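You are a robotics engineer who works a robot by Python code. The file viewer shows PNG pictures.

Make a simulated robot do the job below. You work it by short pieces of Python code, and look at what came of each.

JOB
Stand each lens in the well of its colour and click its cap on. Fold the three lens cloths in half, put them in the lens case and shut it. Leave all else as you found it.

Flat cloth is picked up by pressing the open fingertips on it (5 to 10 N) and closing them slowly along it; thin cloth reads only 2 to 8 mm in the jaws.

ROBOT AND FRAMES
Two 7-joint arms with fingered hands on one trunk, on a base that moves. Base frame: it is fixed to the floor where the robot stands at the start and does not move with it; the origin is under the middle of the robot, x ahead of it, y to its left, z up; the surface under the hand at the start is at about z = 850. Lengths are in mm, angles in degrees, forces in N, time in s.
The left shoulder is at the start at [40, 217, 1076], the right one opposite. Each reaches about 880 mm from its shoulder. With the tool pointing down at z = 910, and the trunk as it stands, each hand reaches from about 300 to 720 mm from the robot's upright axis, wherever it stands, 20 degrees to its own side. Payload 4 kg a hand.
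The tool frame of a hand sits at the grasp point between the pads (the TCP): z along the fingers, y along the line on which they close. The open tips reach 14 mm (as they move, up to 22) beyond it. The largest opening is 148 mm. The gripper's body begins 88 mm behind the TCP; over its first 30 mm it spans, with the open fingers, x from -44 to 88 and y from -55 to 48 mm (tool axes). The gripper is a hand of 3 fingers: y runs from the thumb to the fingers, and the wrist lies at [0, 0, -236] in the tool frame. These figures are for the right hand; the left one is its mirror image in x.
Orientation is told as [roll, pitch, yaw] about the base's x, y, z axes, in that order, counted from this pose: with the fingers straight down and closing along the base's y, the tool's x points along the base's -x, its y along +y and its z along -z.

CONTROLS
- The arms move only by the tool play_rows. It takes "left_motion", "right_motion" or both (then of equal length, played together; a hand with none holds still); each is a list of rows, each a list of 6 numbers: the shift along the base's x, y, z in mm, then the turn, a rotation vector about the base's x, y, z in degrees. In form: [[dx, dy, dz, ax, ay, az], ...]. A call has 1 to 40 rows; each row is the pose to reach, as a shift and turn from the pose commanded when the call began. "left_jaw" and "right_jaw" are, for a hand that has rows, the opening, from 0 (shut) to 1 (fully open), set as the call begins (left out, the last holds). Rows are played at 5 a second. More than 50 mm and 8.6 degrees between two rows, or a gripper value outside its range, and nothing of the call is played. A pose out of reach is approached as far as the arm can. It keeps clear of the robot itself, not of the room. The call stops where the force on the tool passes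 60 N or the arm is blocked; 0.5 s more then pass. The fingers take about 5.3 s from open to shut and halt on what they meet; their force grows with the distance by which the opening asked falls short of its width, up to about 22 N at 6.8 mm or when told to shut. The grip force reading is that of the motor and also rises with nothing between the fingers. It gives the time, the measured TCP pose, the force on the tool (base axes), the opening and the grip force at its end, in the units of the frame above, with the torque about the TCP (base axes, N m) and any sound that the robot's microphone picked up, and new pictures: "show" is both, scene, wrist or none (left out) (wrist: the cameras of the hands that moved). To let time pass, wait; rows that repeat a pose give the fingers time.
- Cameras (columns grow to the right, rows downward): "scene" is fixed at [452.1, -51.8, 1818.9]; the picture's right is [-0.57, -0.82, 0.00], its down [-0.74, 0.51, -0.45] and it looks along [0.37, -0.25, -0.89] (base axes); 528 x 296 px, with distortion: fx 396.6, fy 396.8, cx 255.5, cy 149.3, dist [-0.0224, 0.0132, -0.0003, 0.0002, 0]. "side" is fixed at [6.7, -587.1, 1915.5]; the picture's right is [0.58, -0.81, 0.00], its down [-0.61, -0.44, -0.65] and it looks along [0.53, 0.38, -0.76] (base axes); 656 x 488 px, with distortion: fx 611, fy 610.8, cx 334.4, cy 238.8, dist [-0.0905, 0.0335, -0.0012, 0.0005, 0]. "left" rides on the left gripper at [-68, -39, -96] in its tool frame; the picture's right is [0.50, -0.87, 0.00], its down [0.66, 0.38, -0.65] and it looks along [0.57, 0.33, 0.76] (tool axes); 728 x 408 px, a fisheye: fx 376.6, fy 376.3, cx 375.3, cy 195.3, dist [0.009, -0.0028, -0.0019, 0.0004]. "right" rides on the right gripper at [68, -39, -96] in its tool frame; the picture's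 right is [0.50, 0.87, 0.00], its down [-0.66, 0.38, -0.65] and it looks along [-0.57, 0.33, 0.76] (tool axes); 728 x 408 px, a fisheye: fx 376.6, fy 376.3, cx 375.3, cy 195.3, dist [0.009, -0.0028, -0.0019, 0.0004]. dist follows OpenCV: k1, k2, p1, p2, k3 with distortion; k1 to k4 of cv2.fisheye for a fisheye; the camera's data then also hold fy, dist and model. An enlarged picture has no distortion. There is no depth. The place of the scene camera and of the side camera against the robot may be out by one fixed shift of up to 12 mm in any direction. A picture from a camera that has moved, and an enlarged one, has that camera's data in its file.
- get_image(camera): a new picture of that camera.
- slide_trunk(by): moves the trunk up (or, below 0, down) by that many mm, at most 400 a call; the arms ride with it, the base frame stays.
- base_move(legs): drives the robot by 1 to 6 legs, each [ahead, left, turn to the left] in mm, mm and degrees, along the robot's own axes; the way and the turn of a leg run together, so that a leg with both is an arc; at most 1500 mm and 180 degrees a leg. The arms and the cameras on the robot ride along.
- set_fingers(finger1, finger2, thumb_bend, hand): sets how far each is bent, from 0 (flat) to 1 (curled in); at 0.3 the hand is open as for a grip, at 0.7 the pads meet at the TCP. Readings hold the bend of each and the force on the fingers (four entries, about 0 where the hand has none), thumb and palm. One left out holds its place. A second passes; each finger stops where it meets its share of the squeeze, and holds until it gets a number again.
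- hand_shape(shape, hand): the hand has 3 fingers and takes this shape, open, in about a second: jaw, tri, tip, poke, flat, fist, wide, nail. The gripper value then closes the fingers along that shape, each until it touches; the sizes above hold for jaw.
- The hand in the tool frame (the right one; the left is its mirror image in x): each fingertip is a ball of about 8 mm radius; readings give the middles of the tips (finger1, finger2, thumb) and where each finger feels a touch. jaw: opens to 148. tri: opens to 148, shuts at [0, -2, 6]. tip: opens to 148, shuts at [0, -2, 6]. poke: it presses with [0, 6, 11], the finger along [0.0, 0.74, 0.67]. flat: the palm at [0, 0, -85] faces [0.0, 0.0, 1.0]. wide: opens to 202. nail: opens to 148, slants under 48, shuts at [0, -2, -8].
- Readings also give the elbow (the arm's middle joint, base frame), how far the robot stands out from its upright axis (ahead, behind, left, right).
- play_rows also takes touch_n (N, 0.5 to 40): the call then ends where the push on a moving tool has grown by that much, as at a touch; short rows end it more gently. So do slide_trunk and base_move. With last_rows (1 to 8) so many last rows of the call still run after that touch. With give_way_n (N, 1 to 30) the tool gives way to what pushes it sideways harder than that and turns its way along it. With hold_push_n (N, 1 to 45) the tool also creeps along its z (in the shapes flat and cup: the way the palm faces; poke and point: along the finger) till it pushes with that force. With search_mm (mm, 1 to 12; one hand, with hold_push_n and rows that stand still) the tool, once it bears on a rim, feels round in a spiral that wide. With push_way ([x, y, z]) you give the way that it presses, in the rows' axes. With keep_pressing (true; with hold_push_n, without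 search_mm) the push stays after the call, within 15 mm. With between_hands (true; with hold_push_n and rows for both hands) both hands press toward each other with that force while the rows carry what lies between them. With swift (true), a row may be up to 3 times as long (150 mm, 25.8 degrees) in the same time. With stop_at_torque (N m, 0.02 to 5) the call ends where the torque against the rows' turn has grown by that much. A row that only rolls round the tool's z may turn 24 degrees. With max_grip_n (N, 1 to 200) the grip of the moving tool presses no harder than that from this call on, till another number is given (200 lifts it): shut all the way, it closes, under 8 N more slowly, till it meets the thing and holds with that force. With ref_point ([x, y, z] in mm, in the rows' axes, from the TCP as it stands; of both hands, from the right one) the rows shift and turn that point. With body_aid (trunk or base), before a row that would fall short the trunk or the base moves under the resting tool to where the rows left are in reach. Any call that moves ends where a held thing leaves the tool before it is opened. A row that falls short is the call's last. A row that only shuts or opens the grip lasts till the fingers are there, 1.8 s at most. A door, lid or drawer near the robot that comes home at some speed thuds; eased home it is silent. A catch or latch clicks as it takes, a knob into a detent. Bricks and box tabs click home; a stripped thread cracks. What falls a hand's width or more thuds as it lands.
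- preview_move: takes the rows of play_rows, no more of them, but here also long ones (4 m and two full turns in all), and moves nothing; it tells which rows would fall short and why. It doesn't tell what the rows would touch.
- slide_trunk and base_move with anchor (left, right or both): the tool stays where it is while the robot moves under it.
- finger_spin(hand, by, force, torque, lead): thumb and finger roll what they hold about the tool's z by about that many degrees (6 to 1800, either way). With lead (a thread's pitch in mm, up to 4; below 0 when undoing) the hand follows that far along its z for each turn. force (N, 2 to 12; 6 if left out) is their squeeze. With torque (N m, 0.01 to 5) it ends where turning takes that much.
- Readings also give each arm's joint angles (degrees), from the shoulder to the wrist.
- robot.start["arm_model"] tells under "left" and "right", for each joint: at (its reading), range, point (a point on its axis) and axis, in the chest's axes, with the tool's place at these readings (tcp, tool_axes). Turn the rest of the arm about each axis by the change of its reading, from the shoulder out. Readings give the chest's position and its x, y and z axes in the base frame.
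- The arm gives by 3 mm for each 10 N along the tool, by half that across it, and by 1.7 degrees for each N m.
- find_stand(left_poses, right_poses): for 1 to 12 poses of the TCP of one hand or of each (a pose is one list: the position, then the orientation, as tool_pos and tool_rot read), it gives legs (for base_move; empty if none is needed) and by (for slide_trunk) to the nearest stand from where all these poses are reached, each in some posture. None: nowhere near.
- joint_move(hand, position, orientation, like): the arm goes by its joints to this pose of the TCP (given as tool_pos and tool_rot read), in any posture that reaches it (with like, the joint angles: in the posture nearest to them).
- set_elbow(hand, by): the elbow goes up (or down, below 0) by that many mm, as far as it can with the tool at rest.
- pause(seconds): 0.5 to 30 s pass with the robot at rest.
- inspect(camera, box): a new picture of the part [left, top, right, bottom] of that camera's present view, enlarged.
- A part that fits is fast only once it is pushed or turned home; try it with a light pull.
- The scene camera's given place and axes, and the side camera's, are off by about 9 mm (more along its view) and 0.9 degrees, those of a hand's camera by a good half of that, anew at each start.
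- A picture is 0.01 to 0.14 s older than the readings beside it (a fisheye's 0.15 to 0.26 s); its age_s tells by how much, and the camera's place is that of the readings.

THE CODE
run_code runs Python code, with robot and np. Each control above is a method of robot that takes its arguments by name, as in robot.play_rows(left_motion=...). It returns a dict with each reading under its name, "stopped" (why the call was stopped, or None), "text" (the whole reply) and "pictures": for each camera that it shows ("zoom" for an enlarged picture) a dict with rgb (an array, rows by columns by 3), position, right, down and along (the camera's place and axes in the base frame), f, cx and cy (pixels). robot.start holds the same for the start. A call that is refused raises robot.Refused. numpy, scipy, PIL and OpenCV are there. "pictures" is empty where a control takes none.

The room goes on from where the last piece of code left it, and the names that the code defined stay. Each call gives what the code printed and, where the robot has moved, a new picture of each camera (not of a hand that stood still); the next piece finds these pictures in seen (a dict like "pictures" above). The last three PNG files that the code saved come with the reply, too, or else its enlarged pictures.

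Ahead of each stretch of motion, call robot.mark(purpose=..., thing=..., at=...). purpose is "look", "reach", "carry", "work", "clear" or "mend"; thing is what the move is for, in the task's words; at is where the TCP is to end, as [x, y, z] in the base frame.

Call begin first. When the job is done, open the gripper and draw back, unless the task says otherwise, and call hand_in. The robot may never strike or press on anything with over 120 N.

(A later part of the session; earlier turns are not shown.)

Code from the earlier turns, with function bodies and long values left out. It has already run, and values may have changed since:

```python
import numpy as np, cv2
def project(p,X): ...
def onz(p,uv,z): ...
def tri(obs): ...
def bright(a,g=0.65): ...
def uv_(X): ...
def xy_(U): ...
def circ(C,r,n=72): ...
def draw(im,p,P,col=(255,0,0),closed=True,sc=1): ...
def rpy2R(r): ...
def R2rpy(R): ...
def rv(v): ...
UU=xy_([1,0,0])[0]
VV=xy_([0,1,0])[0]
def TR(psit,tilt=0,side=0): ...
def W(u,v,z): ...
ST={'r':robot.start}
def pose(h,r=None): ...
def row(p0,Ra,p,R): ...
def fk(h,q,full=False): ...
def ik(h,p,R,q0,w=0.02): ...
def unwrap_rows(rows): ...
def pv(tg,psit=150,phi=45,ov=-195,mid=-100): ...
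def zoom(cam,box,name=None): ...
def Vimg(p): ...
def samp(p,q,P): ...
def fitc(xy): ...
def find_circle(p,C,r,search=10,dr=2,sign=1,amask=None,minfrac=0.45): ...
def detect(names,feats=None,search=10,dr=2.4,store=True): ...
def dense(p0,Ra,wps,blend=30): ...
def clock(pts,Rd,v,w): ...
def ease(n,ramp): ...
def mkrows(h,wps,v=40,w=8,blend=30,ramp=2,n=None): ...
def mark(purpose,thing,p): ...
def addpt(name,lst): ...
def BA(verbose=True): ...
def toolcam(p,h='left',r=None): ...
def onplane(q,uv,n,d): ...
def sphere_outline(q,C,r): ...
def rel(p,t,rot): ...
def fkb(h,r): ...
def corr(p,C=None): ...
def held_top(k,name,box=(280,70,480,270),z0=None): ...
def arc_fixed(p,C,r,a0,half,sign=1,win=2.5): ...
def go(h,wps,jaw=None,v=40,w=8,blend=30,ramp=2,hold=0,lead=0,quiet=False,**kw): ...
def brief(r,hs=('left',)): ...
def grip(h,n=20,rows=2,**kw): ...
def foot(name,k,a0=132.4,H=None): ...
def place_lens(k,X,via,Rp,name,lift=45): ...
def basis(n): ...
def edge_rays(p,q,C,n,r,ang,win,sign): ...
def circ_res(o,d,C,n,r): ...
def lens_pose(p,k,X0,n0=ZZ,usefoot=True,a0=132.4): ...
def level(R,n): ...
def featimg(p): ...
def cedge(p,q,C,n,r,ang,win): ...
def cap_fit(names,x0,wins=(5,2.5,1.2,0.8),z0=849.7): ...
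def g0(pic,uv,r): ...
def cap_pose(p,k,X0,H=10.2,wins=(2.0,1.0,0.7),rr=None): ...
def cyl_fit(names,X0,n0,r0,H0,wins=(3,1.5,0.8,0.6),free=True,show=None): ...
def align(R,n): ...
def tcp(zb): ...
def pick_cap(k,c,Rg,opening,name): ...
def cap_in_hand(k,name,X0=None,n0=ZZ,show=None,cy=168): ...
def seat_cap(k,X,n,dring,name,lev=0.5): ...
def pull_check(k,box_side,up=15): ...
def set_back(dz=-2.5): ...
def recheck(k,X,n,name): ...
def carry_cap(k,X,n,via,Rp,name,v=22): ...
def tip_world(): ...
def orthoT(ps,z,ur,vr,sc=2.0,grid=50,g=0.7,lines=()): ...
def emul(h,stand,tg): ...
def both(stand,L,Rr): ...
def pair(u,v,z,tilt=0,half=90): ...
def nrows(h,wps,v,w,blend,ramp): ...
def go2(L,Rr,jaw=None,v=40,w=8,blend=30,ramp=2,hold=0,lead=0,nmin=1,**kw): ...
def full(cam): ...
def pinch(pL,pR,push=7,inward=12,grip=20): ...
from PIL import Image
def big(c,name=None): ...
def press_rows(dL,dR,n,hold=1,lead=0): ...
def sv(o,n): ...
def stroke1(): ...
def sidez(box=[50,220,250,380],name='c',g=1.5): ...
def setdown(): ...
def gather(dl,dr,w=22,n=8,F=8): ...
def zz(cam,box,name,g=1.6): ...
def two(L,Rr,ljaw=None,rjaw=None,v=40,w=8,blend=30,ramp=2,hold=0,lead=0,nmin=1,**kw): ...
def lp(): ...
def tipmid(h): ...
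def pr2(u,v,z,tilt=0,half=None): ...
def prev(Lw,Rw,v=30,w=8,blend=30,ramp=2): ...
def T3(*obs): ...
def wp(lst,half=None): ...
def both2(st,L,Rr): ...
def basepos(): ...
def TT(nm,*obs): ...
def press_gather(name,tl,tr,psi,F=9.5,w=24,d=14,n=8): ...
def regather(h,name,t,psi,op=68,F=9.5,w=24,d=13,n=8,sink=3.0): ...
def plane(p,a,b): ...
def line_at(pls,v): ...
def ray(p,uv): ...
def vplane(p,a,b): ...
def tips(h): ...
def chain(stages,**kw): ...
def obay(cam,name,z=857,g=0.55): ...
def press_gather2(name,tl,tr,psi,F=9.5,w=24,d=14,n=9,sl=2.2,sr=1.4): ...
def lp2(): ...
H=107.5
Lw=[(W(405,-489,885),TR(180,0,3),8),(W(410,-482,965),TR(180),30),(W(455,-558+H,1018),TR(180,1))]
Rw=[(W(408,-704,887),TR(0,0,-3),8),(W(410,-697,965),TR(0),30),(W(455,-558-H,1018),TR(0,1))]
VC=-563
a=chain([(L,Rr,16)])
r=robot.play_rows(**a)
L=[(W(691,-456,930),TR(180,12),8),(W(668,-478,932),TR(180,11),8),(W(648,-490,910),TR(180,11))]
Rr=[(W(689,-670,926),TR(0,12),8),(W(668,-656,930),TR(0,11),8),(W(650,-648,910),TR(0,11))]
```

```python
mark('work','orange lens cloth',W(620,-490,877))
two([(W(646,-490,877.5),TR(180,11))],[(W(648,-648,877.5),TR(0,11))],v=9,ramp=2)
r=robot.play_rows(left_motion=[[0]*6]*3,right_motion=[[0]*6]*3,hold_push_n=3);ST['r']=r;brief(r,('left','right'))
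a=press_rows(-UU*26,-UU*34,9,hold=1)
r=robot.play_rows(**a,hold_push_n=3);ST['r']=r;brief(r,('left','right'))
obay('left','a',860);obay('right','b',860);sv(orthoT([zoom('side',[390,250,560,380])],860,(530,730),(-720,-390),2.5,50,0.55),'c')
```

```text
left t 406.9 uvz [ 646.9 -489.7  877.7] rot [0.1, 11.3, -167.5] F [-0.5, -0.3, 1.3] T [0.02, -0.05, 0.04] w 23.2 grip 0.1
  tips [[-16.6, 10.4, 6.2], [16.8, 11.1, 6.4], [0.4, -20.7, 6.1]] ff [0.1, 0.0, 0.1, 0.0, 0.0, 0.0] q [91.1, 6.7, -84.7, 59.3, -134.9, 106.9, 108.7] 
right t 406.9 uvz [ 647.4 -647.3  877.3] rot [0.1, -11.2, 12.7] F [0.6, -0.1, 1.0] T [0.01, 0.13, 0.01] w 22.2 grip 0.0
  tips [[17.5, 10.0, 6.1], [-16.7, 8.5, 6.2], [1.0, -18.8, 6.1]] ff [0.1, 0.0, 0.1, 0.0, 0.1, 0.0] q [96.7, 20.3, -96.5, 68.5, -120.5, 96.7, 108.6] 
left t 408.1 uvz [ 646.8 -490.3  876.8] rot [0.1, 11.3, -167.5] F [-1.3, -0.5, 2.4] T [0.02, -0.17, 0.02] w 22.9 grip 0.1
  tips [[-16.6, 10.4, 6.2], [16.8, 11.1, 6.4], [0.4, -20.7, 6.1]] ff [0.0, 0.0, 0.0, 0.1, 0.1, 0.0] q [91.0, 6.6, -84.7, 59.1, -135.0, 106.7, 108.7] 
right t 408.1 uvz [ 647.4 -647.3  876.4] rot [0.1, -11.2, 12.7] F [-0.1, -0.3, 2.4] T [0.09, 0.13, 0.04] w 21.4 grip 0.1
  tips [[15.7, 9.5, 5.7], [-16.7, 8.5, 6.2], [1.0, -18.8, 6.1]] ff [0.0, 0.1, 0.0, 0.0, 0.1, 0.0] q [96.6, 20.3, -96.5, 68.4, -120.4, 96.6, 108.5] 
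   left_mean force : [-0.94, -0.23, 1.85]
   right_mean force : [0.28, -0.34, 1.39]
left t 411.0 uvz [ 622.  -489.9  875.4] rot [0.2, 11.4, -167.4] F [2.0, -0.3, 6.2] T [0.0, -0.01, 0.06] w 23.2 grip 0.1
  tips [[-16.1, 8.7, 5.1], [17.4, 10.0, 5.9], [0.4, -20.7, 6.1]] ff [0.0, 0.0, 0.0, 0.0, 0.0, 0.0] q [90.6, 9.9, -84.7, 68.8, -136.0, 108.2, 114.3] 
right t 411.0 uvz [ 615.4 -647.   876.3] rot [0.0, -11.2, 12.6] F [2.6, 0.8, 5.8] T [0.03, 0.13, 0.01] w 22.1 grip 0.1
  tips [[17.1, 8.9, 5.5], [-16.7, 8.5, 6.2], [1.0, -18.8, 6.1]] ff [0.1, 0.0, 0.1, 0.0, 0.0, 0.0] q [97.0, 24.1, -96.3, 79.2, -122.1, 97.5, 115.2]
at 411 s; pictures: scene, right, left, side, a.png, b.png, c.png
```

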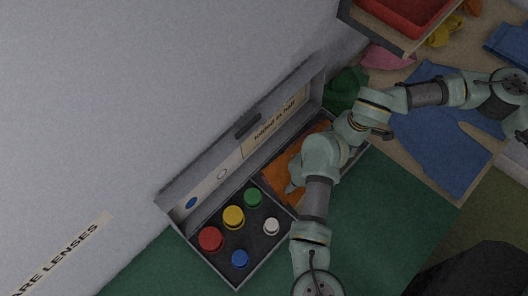

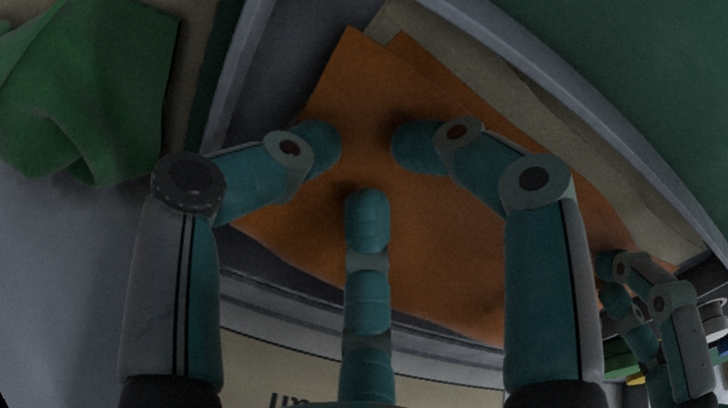

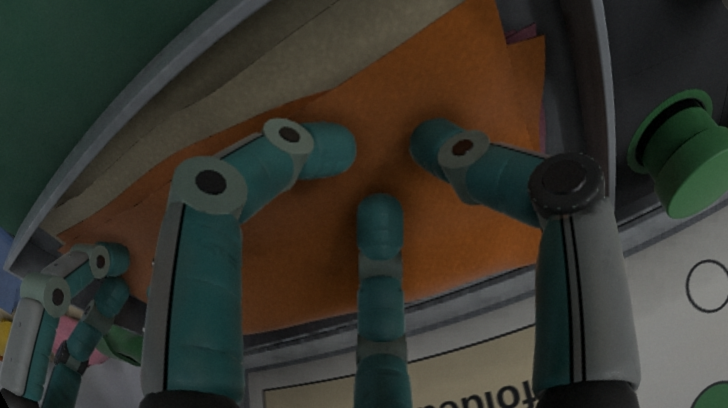

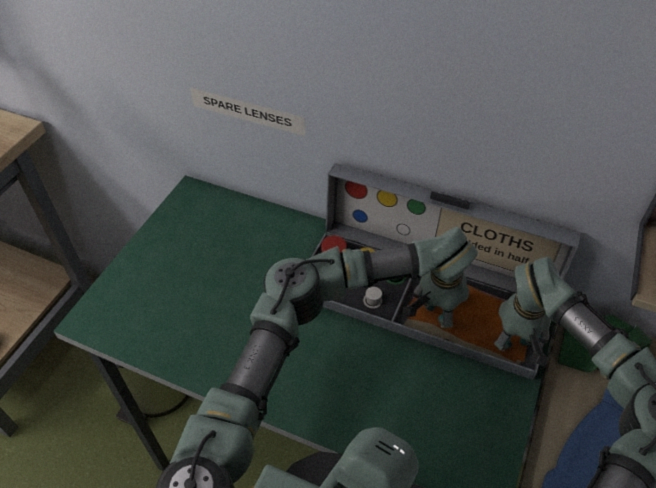

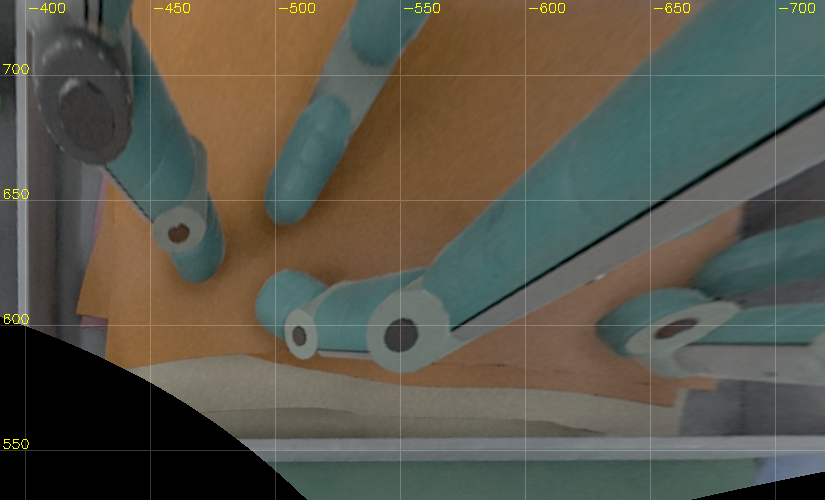

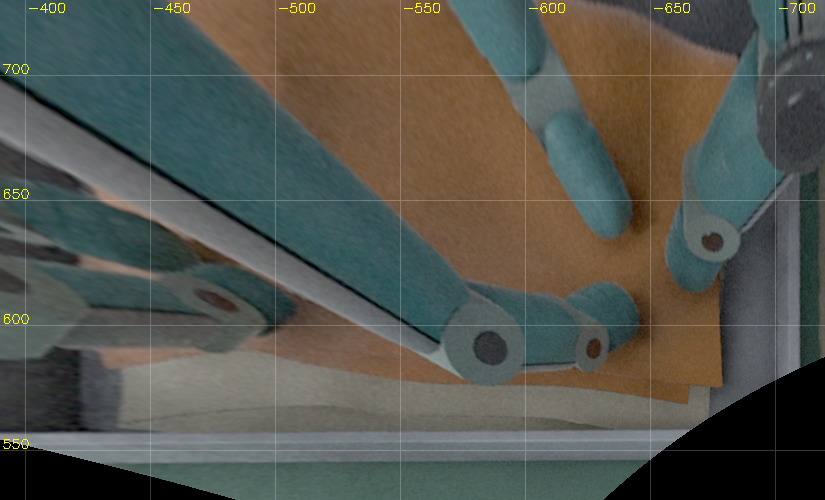

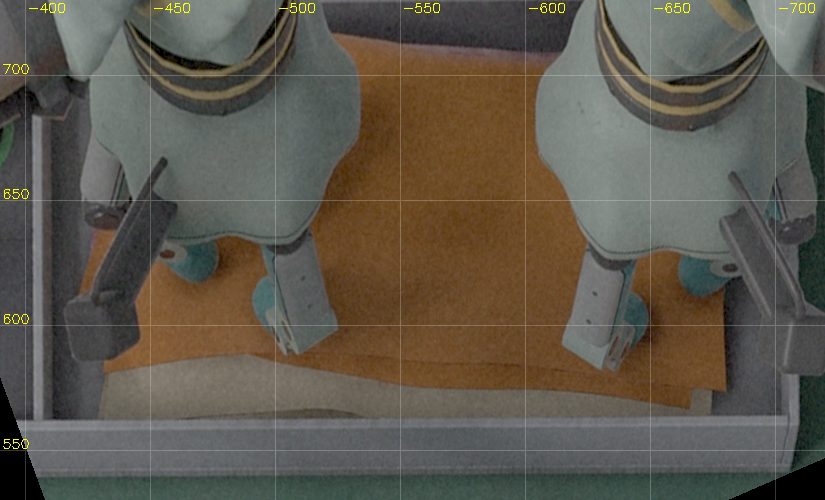

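```python
mark('mend','orange lens cloth',W(631,-490,876))
r=robot.play_rows(left_motion=[list((UU*10+VV*2)*min(1,(i+1)/3))+[0,0,0] for i in range(4)],hold_push_n=3);ST['r']=r;brief(r,('left',))
L=[(W(631,-488,925),TR(180,11),20),(W(590,-440,985),TR(180,14))]
Rr=[(W(615,-647,925),TR(0,11),20),(W(570,-680,985),TR(0,14))]
mark('clear','orange lens cloth',L[-1][0])
two(L,Rr,v=16,blend=20,ramp=2,hold=3)
big('left');big('right');zc=sidez([380,170,600,400],'c',1.7)
```

```text
left t 412.5 uvz [ 629.3 -488.   879.2] rot [0.3, 11.0, -167.4] F [-3.0, -0.8, 6.0] T [-0.09, -0.01, -0.01] w 22.8 grip 0.2
  tips [[-22.5, 10.8, 8.6], [17.4, 10.0, 5.9], [0.4, -20.7, 6.1]] ff [0.1, 0.0, 0.0, 0.0, 0.0, 0.0] q [91.1, 9.1, -84.7, 65.4, -135.1, 108.1, 111.9] 
left t 416.6 uvz [ 591.3 -439.4  982.9] rot [-0.4, 14.1, -167.8] F [0.2, -0.5, 0.2] T [0.09, 0.03, 0.04] w 22.6 grip 0.0
  tips [[-16.4, 9.7, 6.2], [17.4, 10.0, 5.9], [0.4, -20.7, 6.1]] ff [0.0, 0.0, 0.0, 0.0, 0.0, 0.0] q [102.0, 19.1, -84.1, 81.7, -132.4, 117.0, 113.2] 
right t 416.6 uvz [ 570.2 -679.8  981.4] rot [0.1, -13.6, 12.4] F [0.3, 1.1, -0.2] T [-0.17, 0.05, -0.02] w 22.1 grip 0.1
  tips [[16.7, 10.1, 6.8], [-16.7, 8.5, 6.2], [1.0, -18.8, 6.1]] ff [0.0, 0.0, 0.0, 0.0, 0.0, 0.0] q [108.9, 32.2, -94.7, 91.7, -119.4, 106.3, 115.2] 
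   left_mean force : [0.14, -0.29, 0.26]
   right_mean force : [0.46, 0.52, 0.0]
at 417 s; pictures: scene, right, left, side, v_left.png, v_right.png, c.png
```

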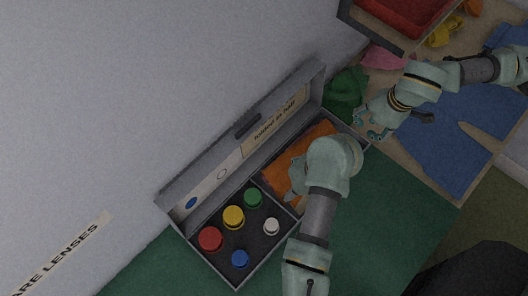

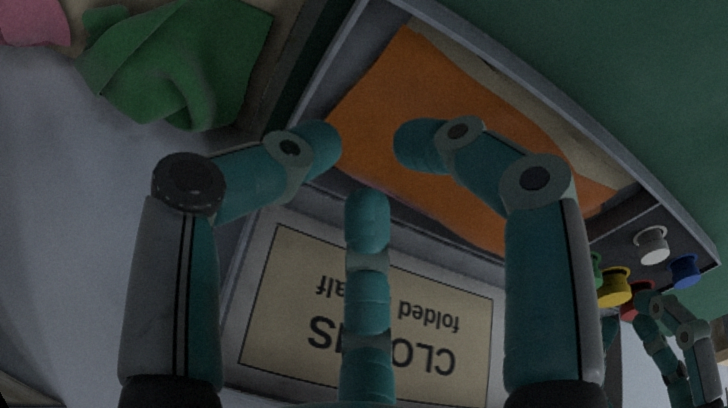

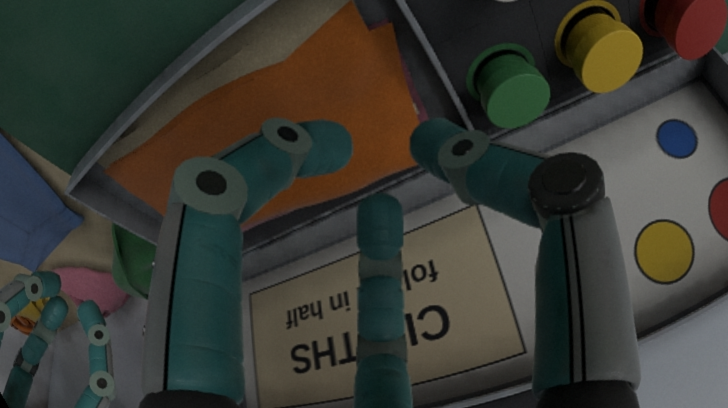

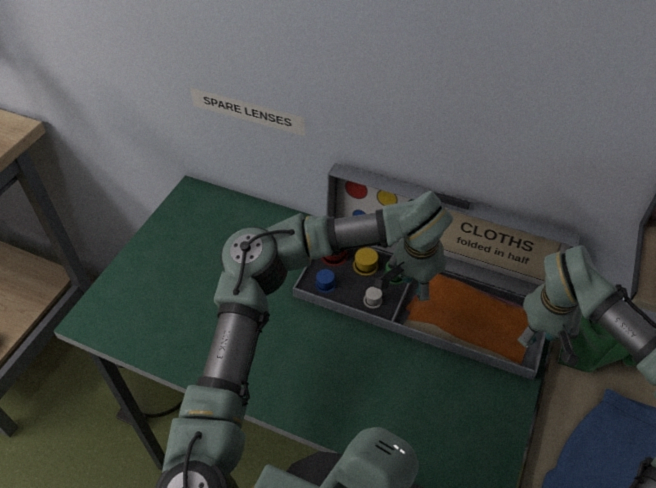

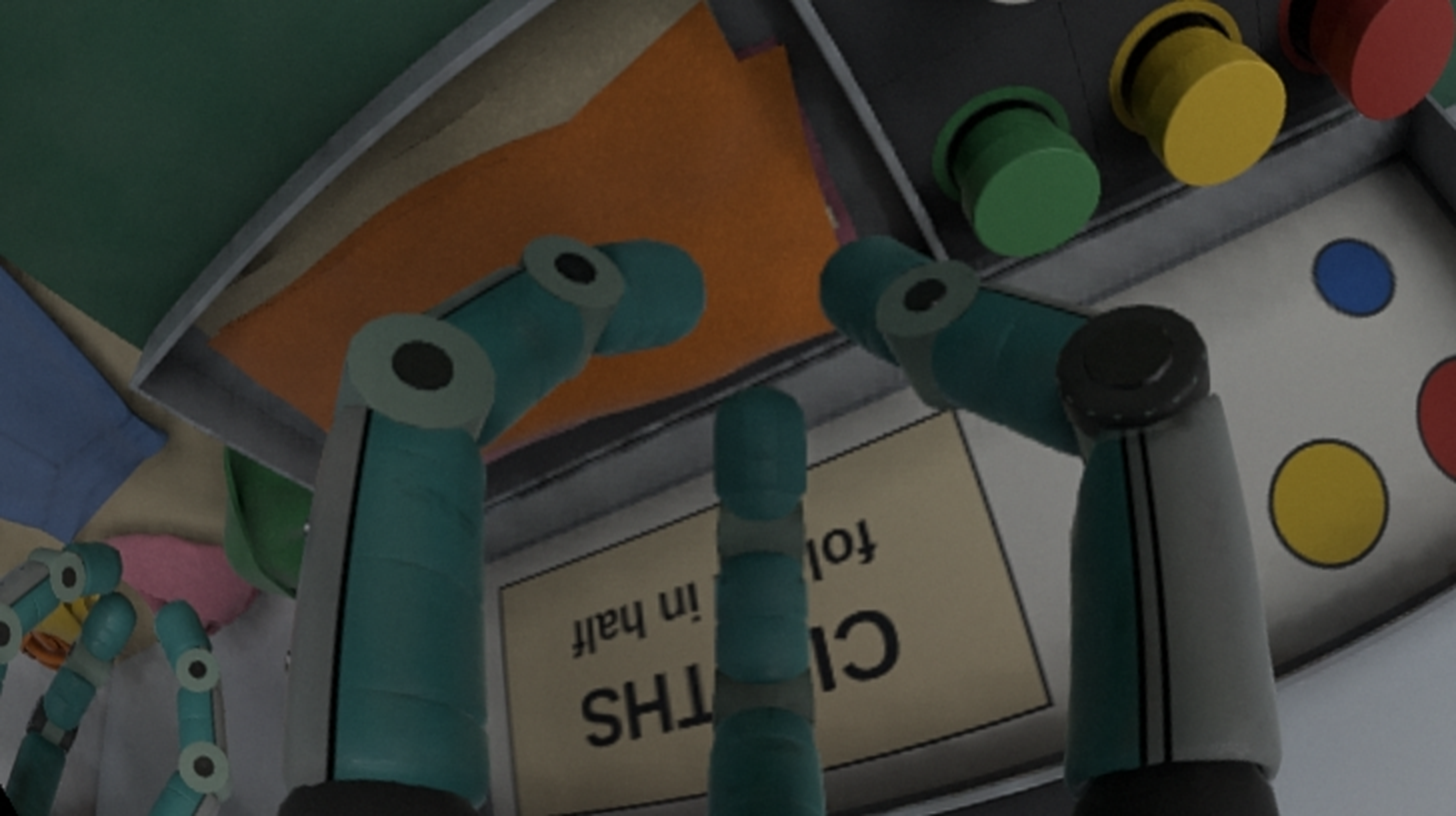

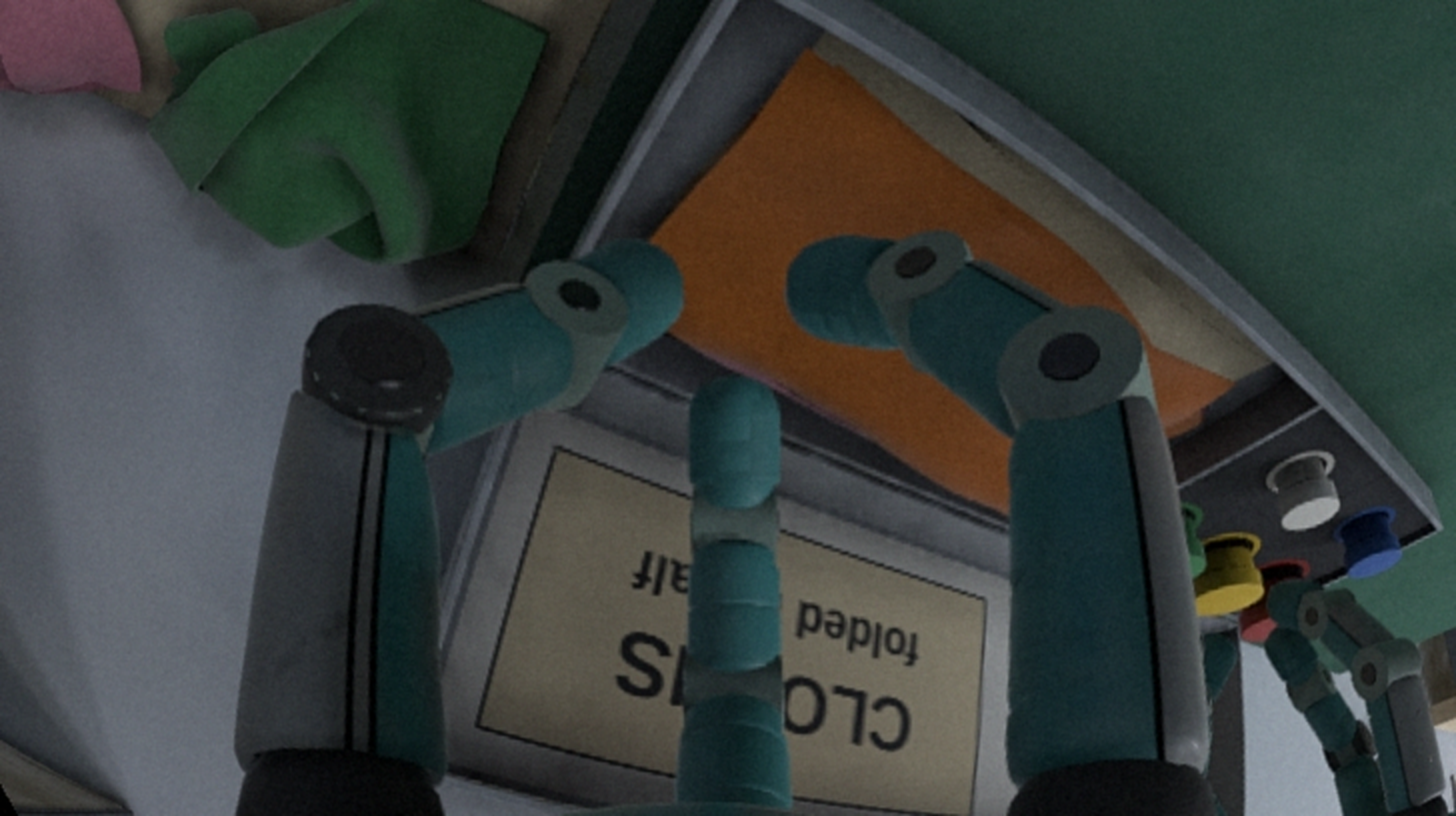

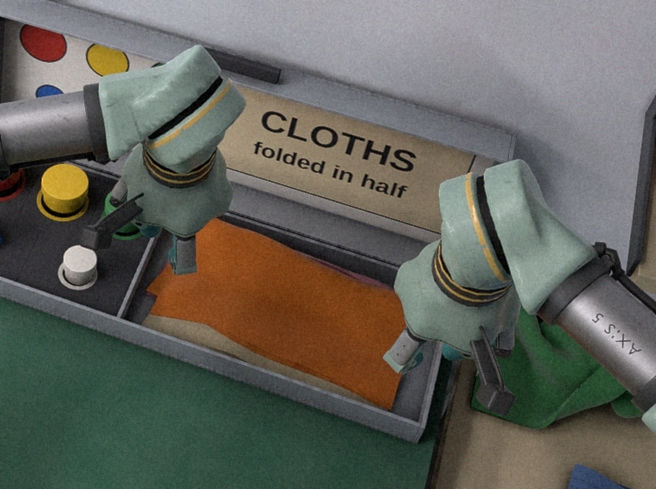

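```python
import inspect as _i
zs=zz('scene',[218,95,290,150],'a',1.5)
zd=zz('side',[410,165,490,230],'b',1.5)
big('side','c')
print(zs['rgb'].shape, zd['rgb'].shape)
```

```text
(296, 528, 3) (489, 656, 3)
at 417 s; pictures: a.png, b.png, c.png
```

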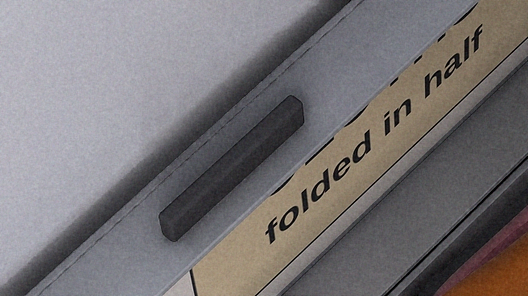

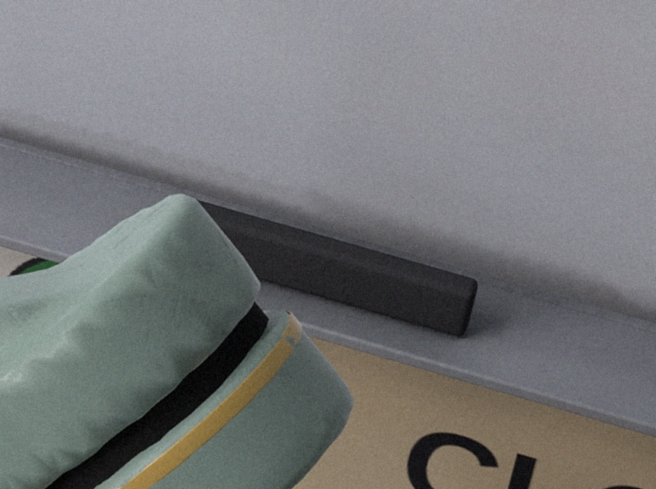

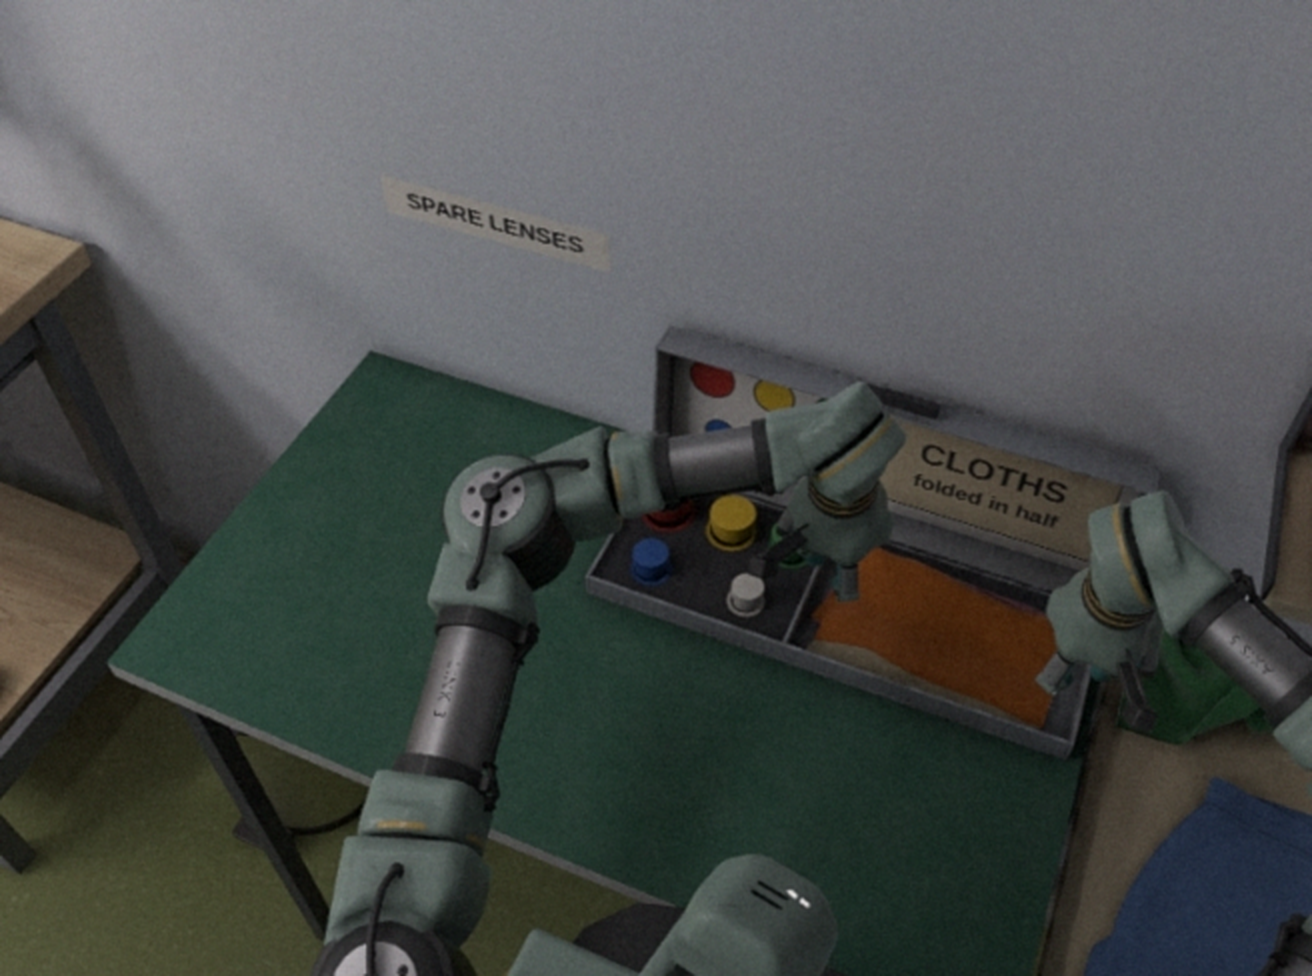

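```python
def crop(z,box,s,name,g=2.5):
    im=Image.fromarray(np.clip(z['rgb']*g,0,255).astype(np.uint8)).crop(box).resize(((box[2]-box[0])*s,(box[3]-box[1])*s),Image.BICUBIC);im.save(f'/tmp/{name}.png')
crop(zs,(140,70,330,260),5,'a',3)
crop(zd,(380,230,540,390),5,'b',3)
cs,cd=corr(zs),corr(zd)
TT('top front right',(cs,(302,103)),(cd,(472,288)))
TT('top back right',(cs,(291,95)),(cd,(478,278)))
TT('bottom front right',(cs,(304,123)),(cd,(464,337)))
```

```text
top front right [ 748.7 -483.7 1066.1] [1.0, 1.0]
top back right [ 755.4 -484.1 1063.9] [0.7, 0.7]
bottom front right [ 748.4 -484.8 1048.4] [0.7, 0.7]
at 417 s; pictures: a.png, b.png
```

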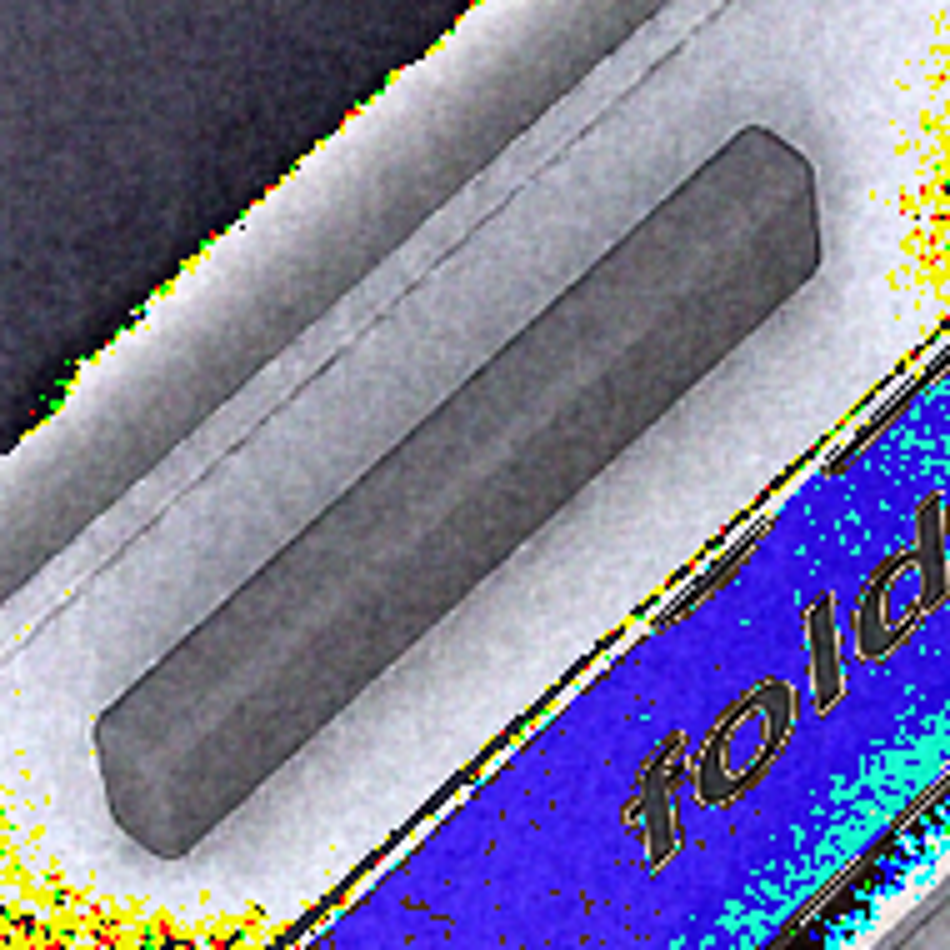

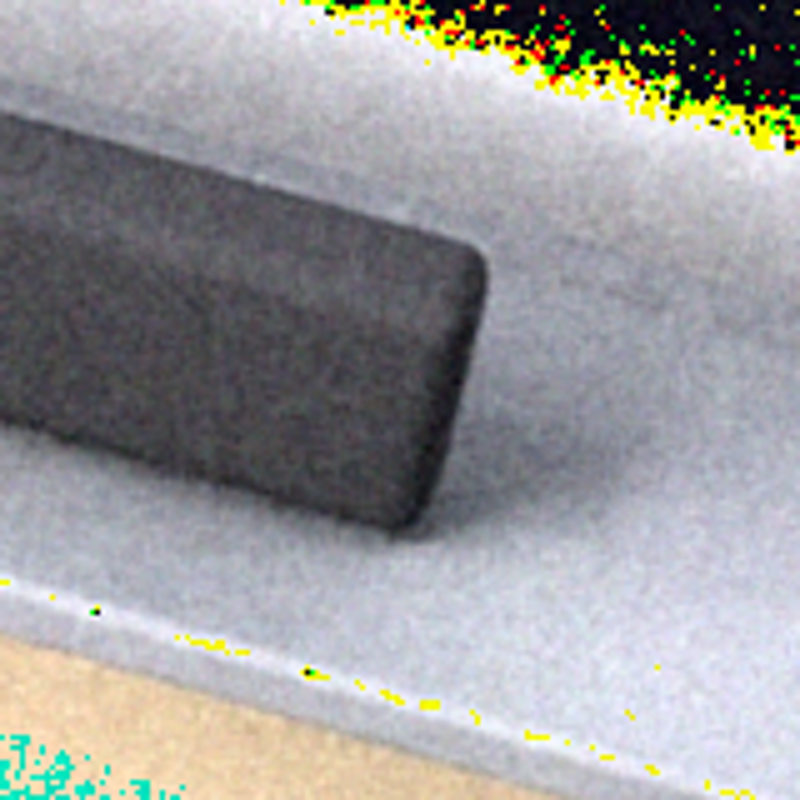

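```python
for nm,X in (('LT',W(752,-187,1048)),('RT',W(752,-705,1048)),('LH',W(716,-187,881)),('RH',W(716,-705,881))):
    print(nm,project(corr(full('scene')),X),project(corr(full('side')),X))
big('scene','a')
```

```text
LT [[160.72636685 207.0845971 ]] [[331.84199512 168.54923714]]
RT [[321.53989826  61.0902502 ]] [[578.71485897 241.99143058]]
LH [[185.66095193 238.73851761]] [[325.83821775 232.3663995 ]]
RH [[322.88543362 106.18434618]] [[552.04773408 305.81968706]]
at 417 s; pictures: a.png
```

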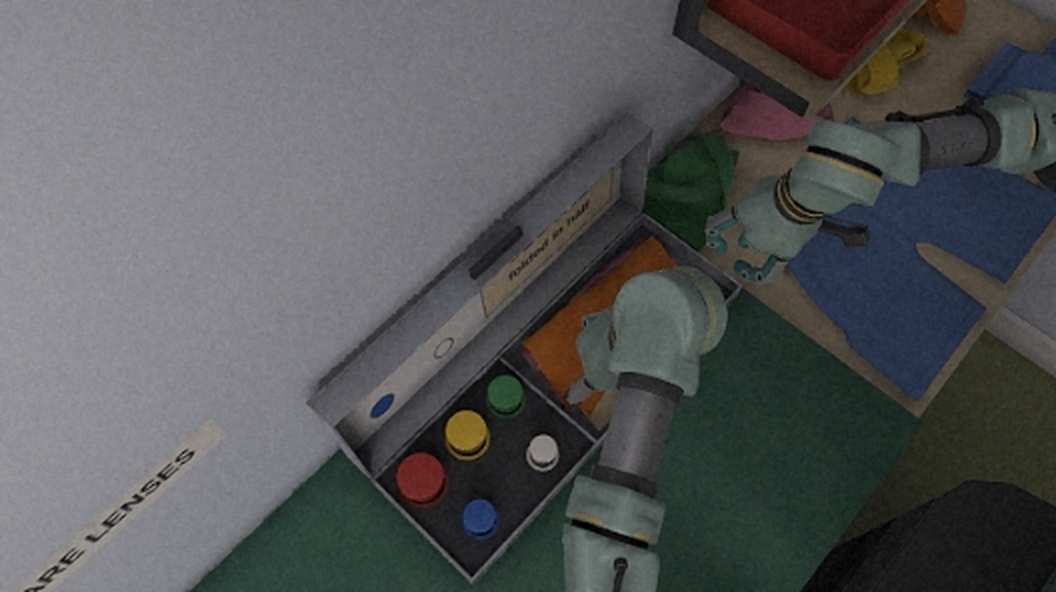

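```python
s1=zz('scene',[130,180,230,250],'a',1.6)
d1=zz('side',[300,150,400,260],'b',1.8)
s2=zz('scene',[240,100,340,200],'c',1.8)
print(s1['rgb'].shape,d1['rgb'].shape,s2['rgb'].shape)
```

```text
(296, 528, 3) (489, 656, 3) (296, 528, 3)
at 417 s; pictures: a.png, b.png, c.png
```

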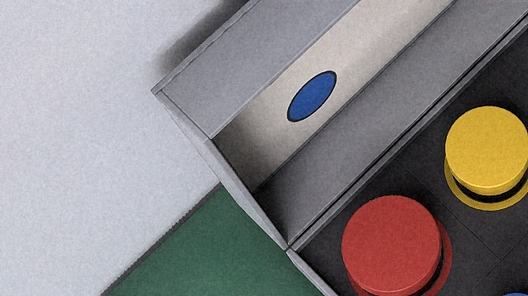

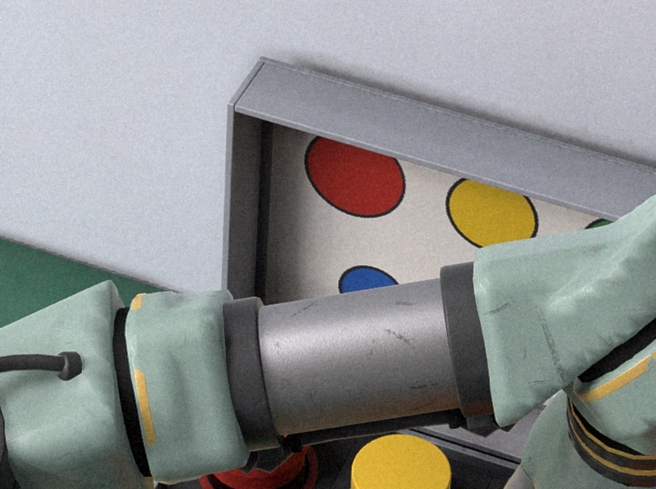

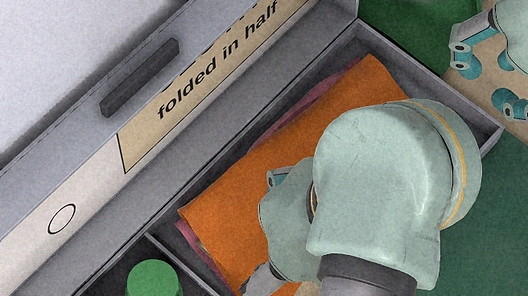

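```python
c1,e1=corr(s1),corr(d1)
TT('L front top',(c1,(205,142)),(e1,(228.5,103.5)))
TT('L back top',(c1,(151.5,90.5)),(e1,(262,57.5)))
print('hinge L on v=-187', uv_(onplane(c1,(283,251),W(700,-187,880),VV)))
print('tab left end (z1066)', uv_(onz(cs,(159,216),1064)), uv_(onz(cs,(174,242),1048.5)))
d2=zz('side',[400,245,500,320],'a',2)
s3=zz('scene',[250,150,300,200],'b',2)
```

```text
L front top [ 733.2 -185.4 1049.8] [0.3, 0.3]
L back top [ 774.5 -184.7 1044.4] [0.4, 0.4]
hinge L on v=-187 [[ 1310.13340443  -275.1888863  -1100.6291283 ]]
tab left end (z1066) [[ 754.15955866 -404.67944427 1064.        ]] [[ 747.56438043 -405.69894049 1048.5       ]]
at 417 s; pictures: a.png, b.png
```

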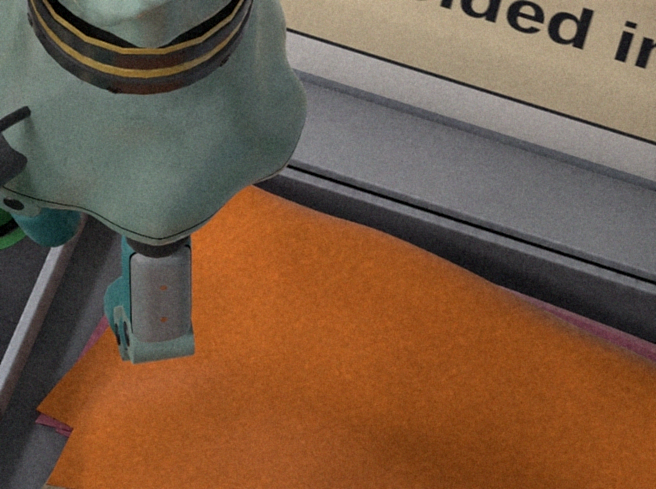

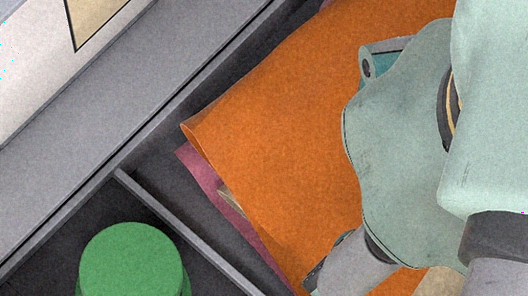

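```python
print('orange corner',[uv_(onz(corr(s3),(180,125),z))[0].round(1) for z in (875,890,900)])
s4=zz('scene',[60,200,130,260],'a',1.6)
d4=zz('side',[250,95,320,145],'b',1.6)
```

```text
orange corner [array([ 708., -442.,  875.]), array([ 703.7, -437.2,  890. ]), array([ 700.8, -434. ,  900. ])]
at 417 s; pictures: a.png, b.png
```

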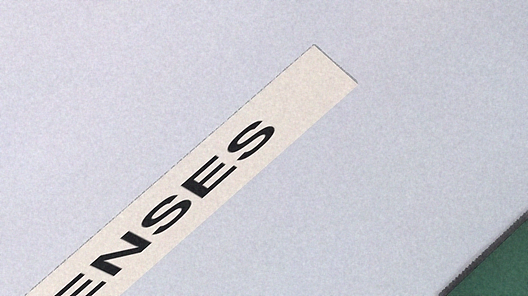

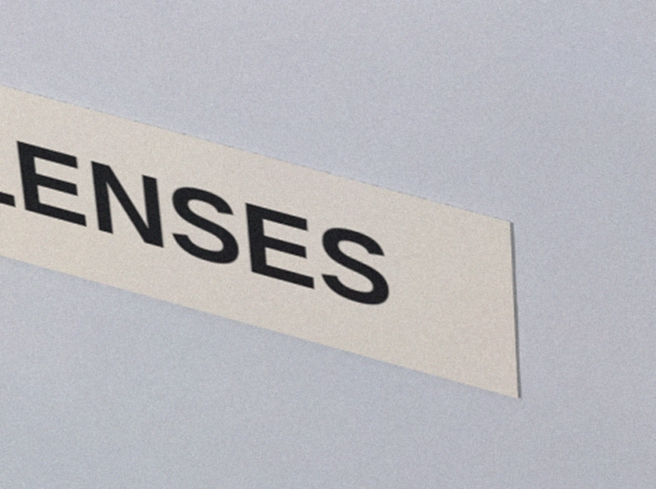

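```python
c4,e4=corr(s4),corr(d4)
TT('label top right',(c4,(315,45)),(e4,(511,222)))
TT('label bottom right',(c4,(357,83)),(e4,(519,397)))
brief(ST['r'],('left','right'))
print(ST['r']['stands out'],ST['r']['trunk travel left (down, up)'],ST['r']['robot x, y, heading'],ST['r']['chest position'])
print(uv_(np.array(ST['r']['left_elbow'])),uv_(np.array(ST['r']['right_elbow'])))
for j in robot.start['arm_model']['left'].items(): print(j)
```

```text
label top right [ 788.  -109.1 1133.4] [0.3, 0.3]
label bottom right [ 789.  -108.7 1082.5] [0.1, 0.1]
left t 416.6 uvz [ 591.3 -439.4  982.9] rot [-0.4, 14.1, -167.8] F [0.2, -0.5, 0.2] T [0.09, 0.03, 0.04] w 22.6 grip 0.0
  tips [[-16.4, 9.7, 6.2], [17.4, 10.0, 5.9], [0.4, -20.7, 6.1]] ff [0.0, 0.0, 0.0, 0.0, 0.0, 0.0] q [102.0, 19.1, -84.1, 81.7, -132.4, 117.0, 113.2] 
right t 416.6 uvz [ 570.2 -679.8  981.4] rot [0.1, -13.6, 12.4] F [0.3, 1.1, -0.2] T [-0.17, 0.05, -0.02] w 22.1 grip 0.1
  tips [[16.7, 10.1, 6.8], [-16.7, 8.5, 6.2], [1.0, -18.8, 6.1]] ff [0.0, 0.0, 0.0, 0.0, 0.0, 0.0] q [108.9, 32.2, -94.7, 91.7, -119.4, 106.3, 115.2] 
   left_mean force : [0.14, -0.29, 0.26]
   right_mean force : [0.46, 0.52, 0.0]
[640.0, 280.0, 380.0, 460.0] [-248.0, 258.0] [107.6, -504.3, 12.2] [112.3, -502.7, 1077.8]
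[[ 384.21938231 -208.36618309 1156.        ]] [[ 342.07915138 -902.50998011 1182.        ]]
('at', [122.81, 13.26, -92.67, 85.59, -99.54, 119.96, -57.28])
('range', [[-66.0, 170.0], [-23.0, 147.0], [-147.0, 147.0], [2.0, 144.0], [-164.0, 164.0], [-164.0, 164.0], [-172.0, 172.0]])
('point', [[35.6, 147.8, 0.8], [35.6, 217.9, 0.7], [125.0, 243.1, 58.8], [340.1, 272.7, 197.1], [388.9, 197.3, 224.1], [441.7, 17.5, 248.2], [442.2, 17.4, 193.2]])
('axis', [[0.0, -1.0, 0.0012], [-0.5453, 0.001, 0.8382], [-0.8159, -0.23, -0.5305], [0.5358, 0.0443, -0.8432], [-0.2795, 0.9516, -0.1277], [0.4637, 0.7293, 0.5031], [-0.0081, 0.0011, 1.0]])
('slides', [False, False, False, False, False, False, False])
('tcp', [443.6, 17.2, 12.6])
('tool_axes', [[-1.0, -0.0005, -0.0081], [-0.0004, 1.0, -0.0011], [0.0081, -0.0011, -1.0]])
at 417 s; pictures: none, as the robot has not moved
```

```python
HU,HZ=715.0,881.0; TABV=-445.0
def lid_uz(th,a,n):
    t=np.radians(th);return np.array([HU-a*np.cos(t)+n*np.sin(t),HZ+a*np.sin(t)+n*np.cos(t)])
def lid_an(th,u,z):
    t=np.radians(th);du,dz=u-HU,z-HZ;return np.array([-du*np.cos(t)+dz*np.sin(t),du*np.sin(t)+dz*np.cos(t)])
def lidpose(th,phi,a,n,op,who='thumb',v=None):
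    "TCP pose that puts the thumb's (or the two fingers') tip centre at lid coords (a,n)"
    r=(op+16)/2;f=np.radians(phi);zt=np.array([np.sin(f),-np.cos(f)]);yt=np.array([-np.cos(f),-np.sin(f)])
    q=lid_uz(th,a,n)
    c=q+r*yt-6*zt if who=='thumb' else q-0.5*r*yt-6*zt
    return W(c[0],TABV if v is None else v,c[1]),TR(90,phi)
for nm,q in (('front top',(733.2,1049.8)),('back top',(774.5,1044.4)),('tab tf',(748.7,1066.1)),('tab tb',(755.4,1063.9)),('tab bf',(748.4,1048.4))): print(nm,lid_an(96.5,*q).round(1))
print(uv_(TR(90,30).T*100+W(0,0,0)).round(0))
key=[(W(640,-442,1085),TR(135,25)),lidpose(96.5,33,208,20,60),lidpose(96.5,33,180,35,60),lidpose(88,26,181,31,60),lidpose(80,18,183,31,60),lidpose(80,18,183,31,20),lidpose(68,22,181,31,20),lidpose(55,35,181,7,20,'f'),lidpose(40,47,181,7,20,'f'),lidpose(25,53,181,7,56,'f'),lidpose(10,55,181,7,56,'f'),lidpose(0,55,181,7,56,'f'),lidpose(0,65,181,7,56,'f'),lidpose(0,72,181,7,56,'f')]
pa,Ra=pose('left')
for k in key: print(uv_(k[0])[0].round(1))
r=robot.preview_move(left_motion=unwrap_rows([row(pa,Ra,*k) for k in key]));print(r['text'])
```

```text
front top [169.8  -1. ]
back top [169.1  40.6]
tab tf [187.7  12.5]
tab tb [186.3  19.4]
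tab bf [170.1  14.2]
[[  -0. -100.   -0.]
 [ -87.    0.  -50.]
 [  50.   -0.  -87.]]
[ 640. -442. 1085.]
[ 723.3 -445.  1069.7]
[ 735.  -445.  1040.2]
[ 702.9 -445.  1051.7]
[ 675.8 -445.  1060.6]
[ 694.8 -445.  1066.7]
[ 657.  -445.  1059.3]
[ 620.8 -445.  1043.4]
[ 582.6 -445.  1013.4]
[ 560.  -445.   981.8]
[ 543.4 -445.   937.5]
[ 539.4 -445.   906.2]
[ 536.2 -445.   906.8]
[ 533.9 -445.   907. ]
left hand would fall short: row 13, 14 (row 13: joint 3, 5 at its end (1 is at the shoulder); short by 3.0 mm and 11.0 degrees; another posture of the arm reaches the last pose; with body_aid the robot looks for a place from which the rows are in reach)
left fingertips at the last pose, as now bent (base frame): [[616.0, -303.0, 895.0], [624.0, -337.0, 895.0], [629.0, -318.0, 924.0]]
at 417 s; pictures: scene, side
```

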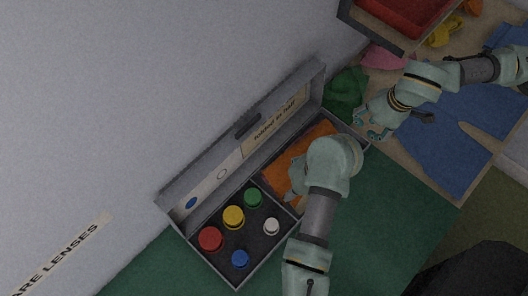

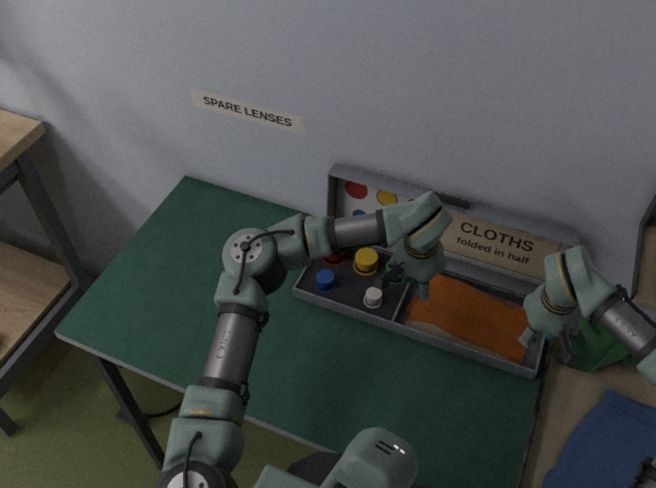

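```python
TABV=-444.5
pre=lidpose(96.5,33,210,22,60)
Lw=[(W(650,-443,1088),TR(118,27)),pre]
Rw=[(W(440,-715,1040),TR(0,4))]
prev(Lw,Rw,v=30,w=8,blend=45)
mark('reach','lid of the lens case',pre[0])
r=two(Lw,Rw,ljaw=60,v=30,w=8,blend=45,hold=2)
print(uv_(pre[0]).round(1),tips('left'),[lid_an(96.5,t[0],t[2]).round(1) for t in tips('left')])
big('left','a');zz('side',[390,130,520,230],'b',1.5);zz('scene',[205,85,305,165],'c',1.5)
```

```text
14 every row is in reach
left fingertips at the last pose, as now bent (base frame): [[796.0, -263.0, 1061.0], [803.0, -297.0, 1061.0], [824.0, -274.0, 1077.0]]
right fingertips at the last pose, as now bent (base frame): [[565.0, -598.0, 1033.0], [598.0, -591.0, 1035.0], [588.0, -622.0, 1034.0]]
left t 419.8 uvz [ 726.4 -445.2 1070.8] rot [-32.8, 0.0, 102.3] F [-0.6, -0.2, 1.2] T [-0.03, 0.0, 0.05] w 57.8 grip 0.1
  tips [[-33.2, 19.5, 6.4], [32.9, 19.0, 5.5], [0.3, -37.2, 6.7]] ff [0.0, 0.0, 0.0, 0.0, 0.0, 0.0] q [111.2, 8.6, -94.9, 51.8, -122.9, 92.7, 16.9] 
right t 419.8 uvz [ 439.8 -715.1 1039.6] rot [0.1, -4.2, 12.4] F [0.8, 0.4, -0.2] T [-0.04, 0.13, 0.0] w 22.1 grip 0.0
  tips [[16.7, 10.1, 6.8], [-16.7, 8.5, 6.2], [1.0, -18.8, 6.1]] ff [0.0, 0.0, 0.1, 0.1, 0.0, 0.1] q [119.1, 42.2, -92.1, 108.5, -109.4, 120.9, 115.8] 
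   left_mean force : [-0.76, -0.35, 1.28]
   right_mean force : [0.47, 0.51, -0.28]
[[ 725.5 -444.5 1071.5]] [[ 713.5 -411.9 1054.9]
 [ 713.3 -478.  1055.9]
 [ 761.3 -445.5 1085.3]] [array([172.6, -21.2]), array([173.6, -21.5]), array([208.2,  22.9])]
at 420 s; pictures: scene, right, left, side, a.png, b.png, c.png
```

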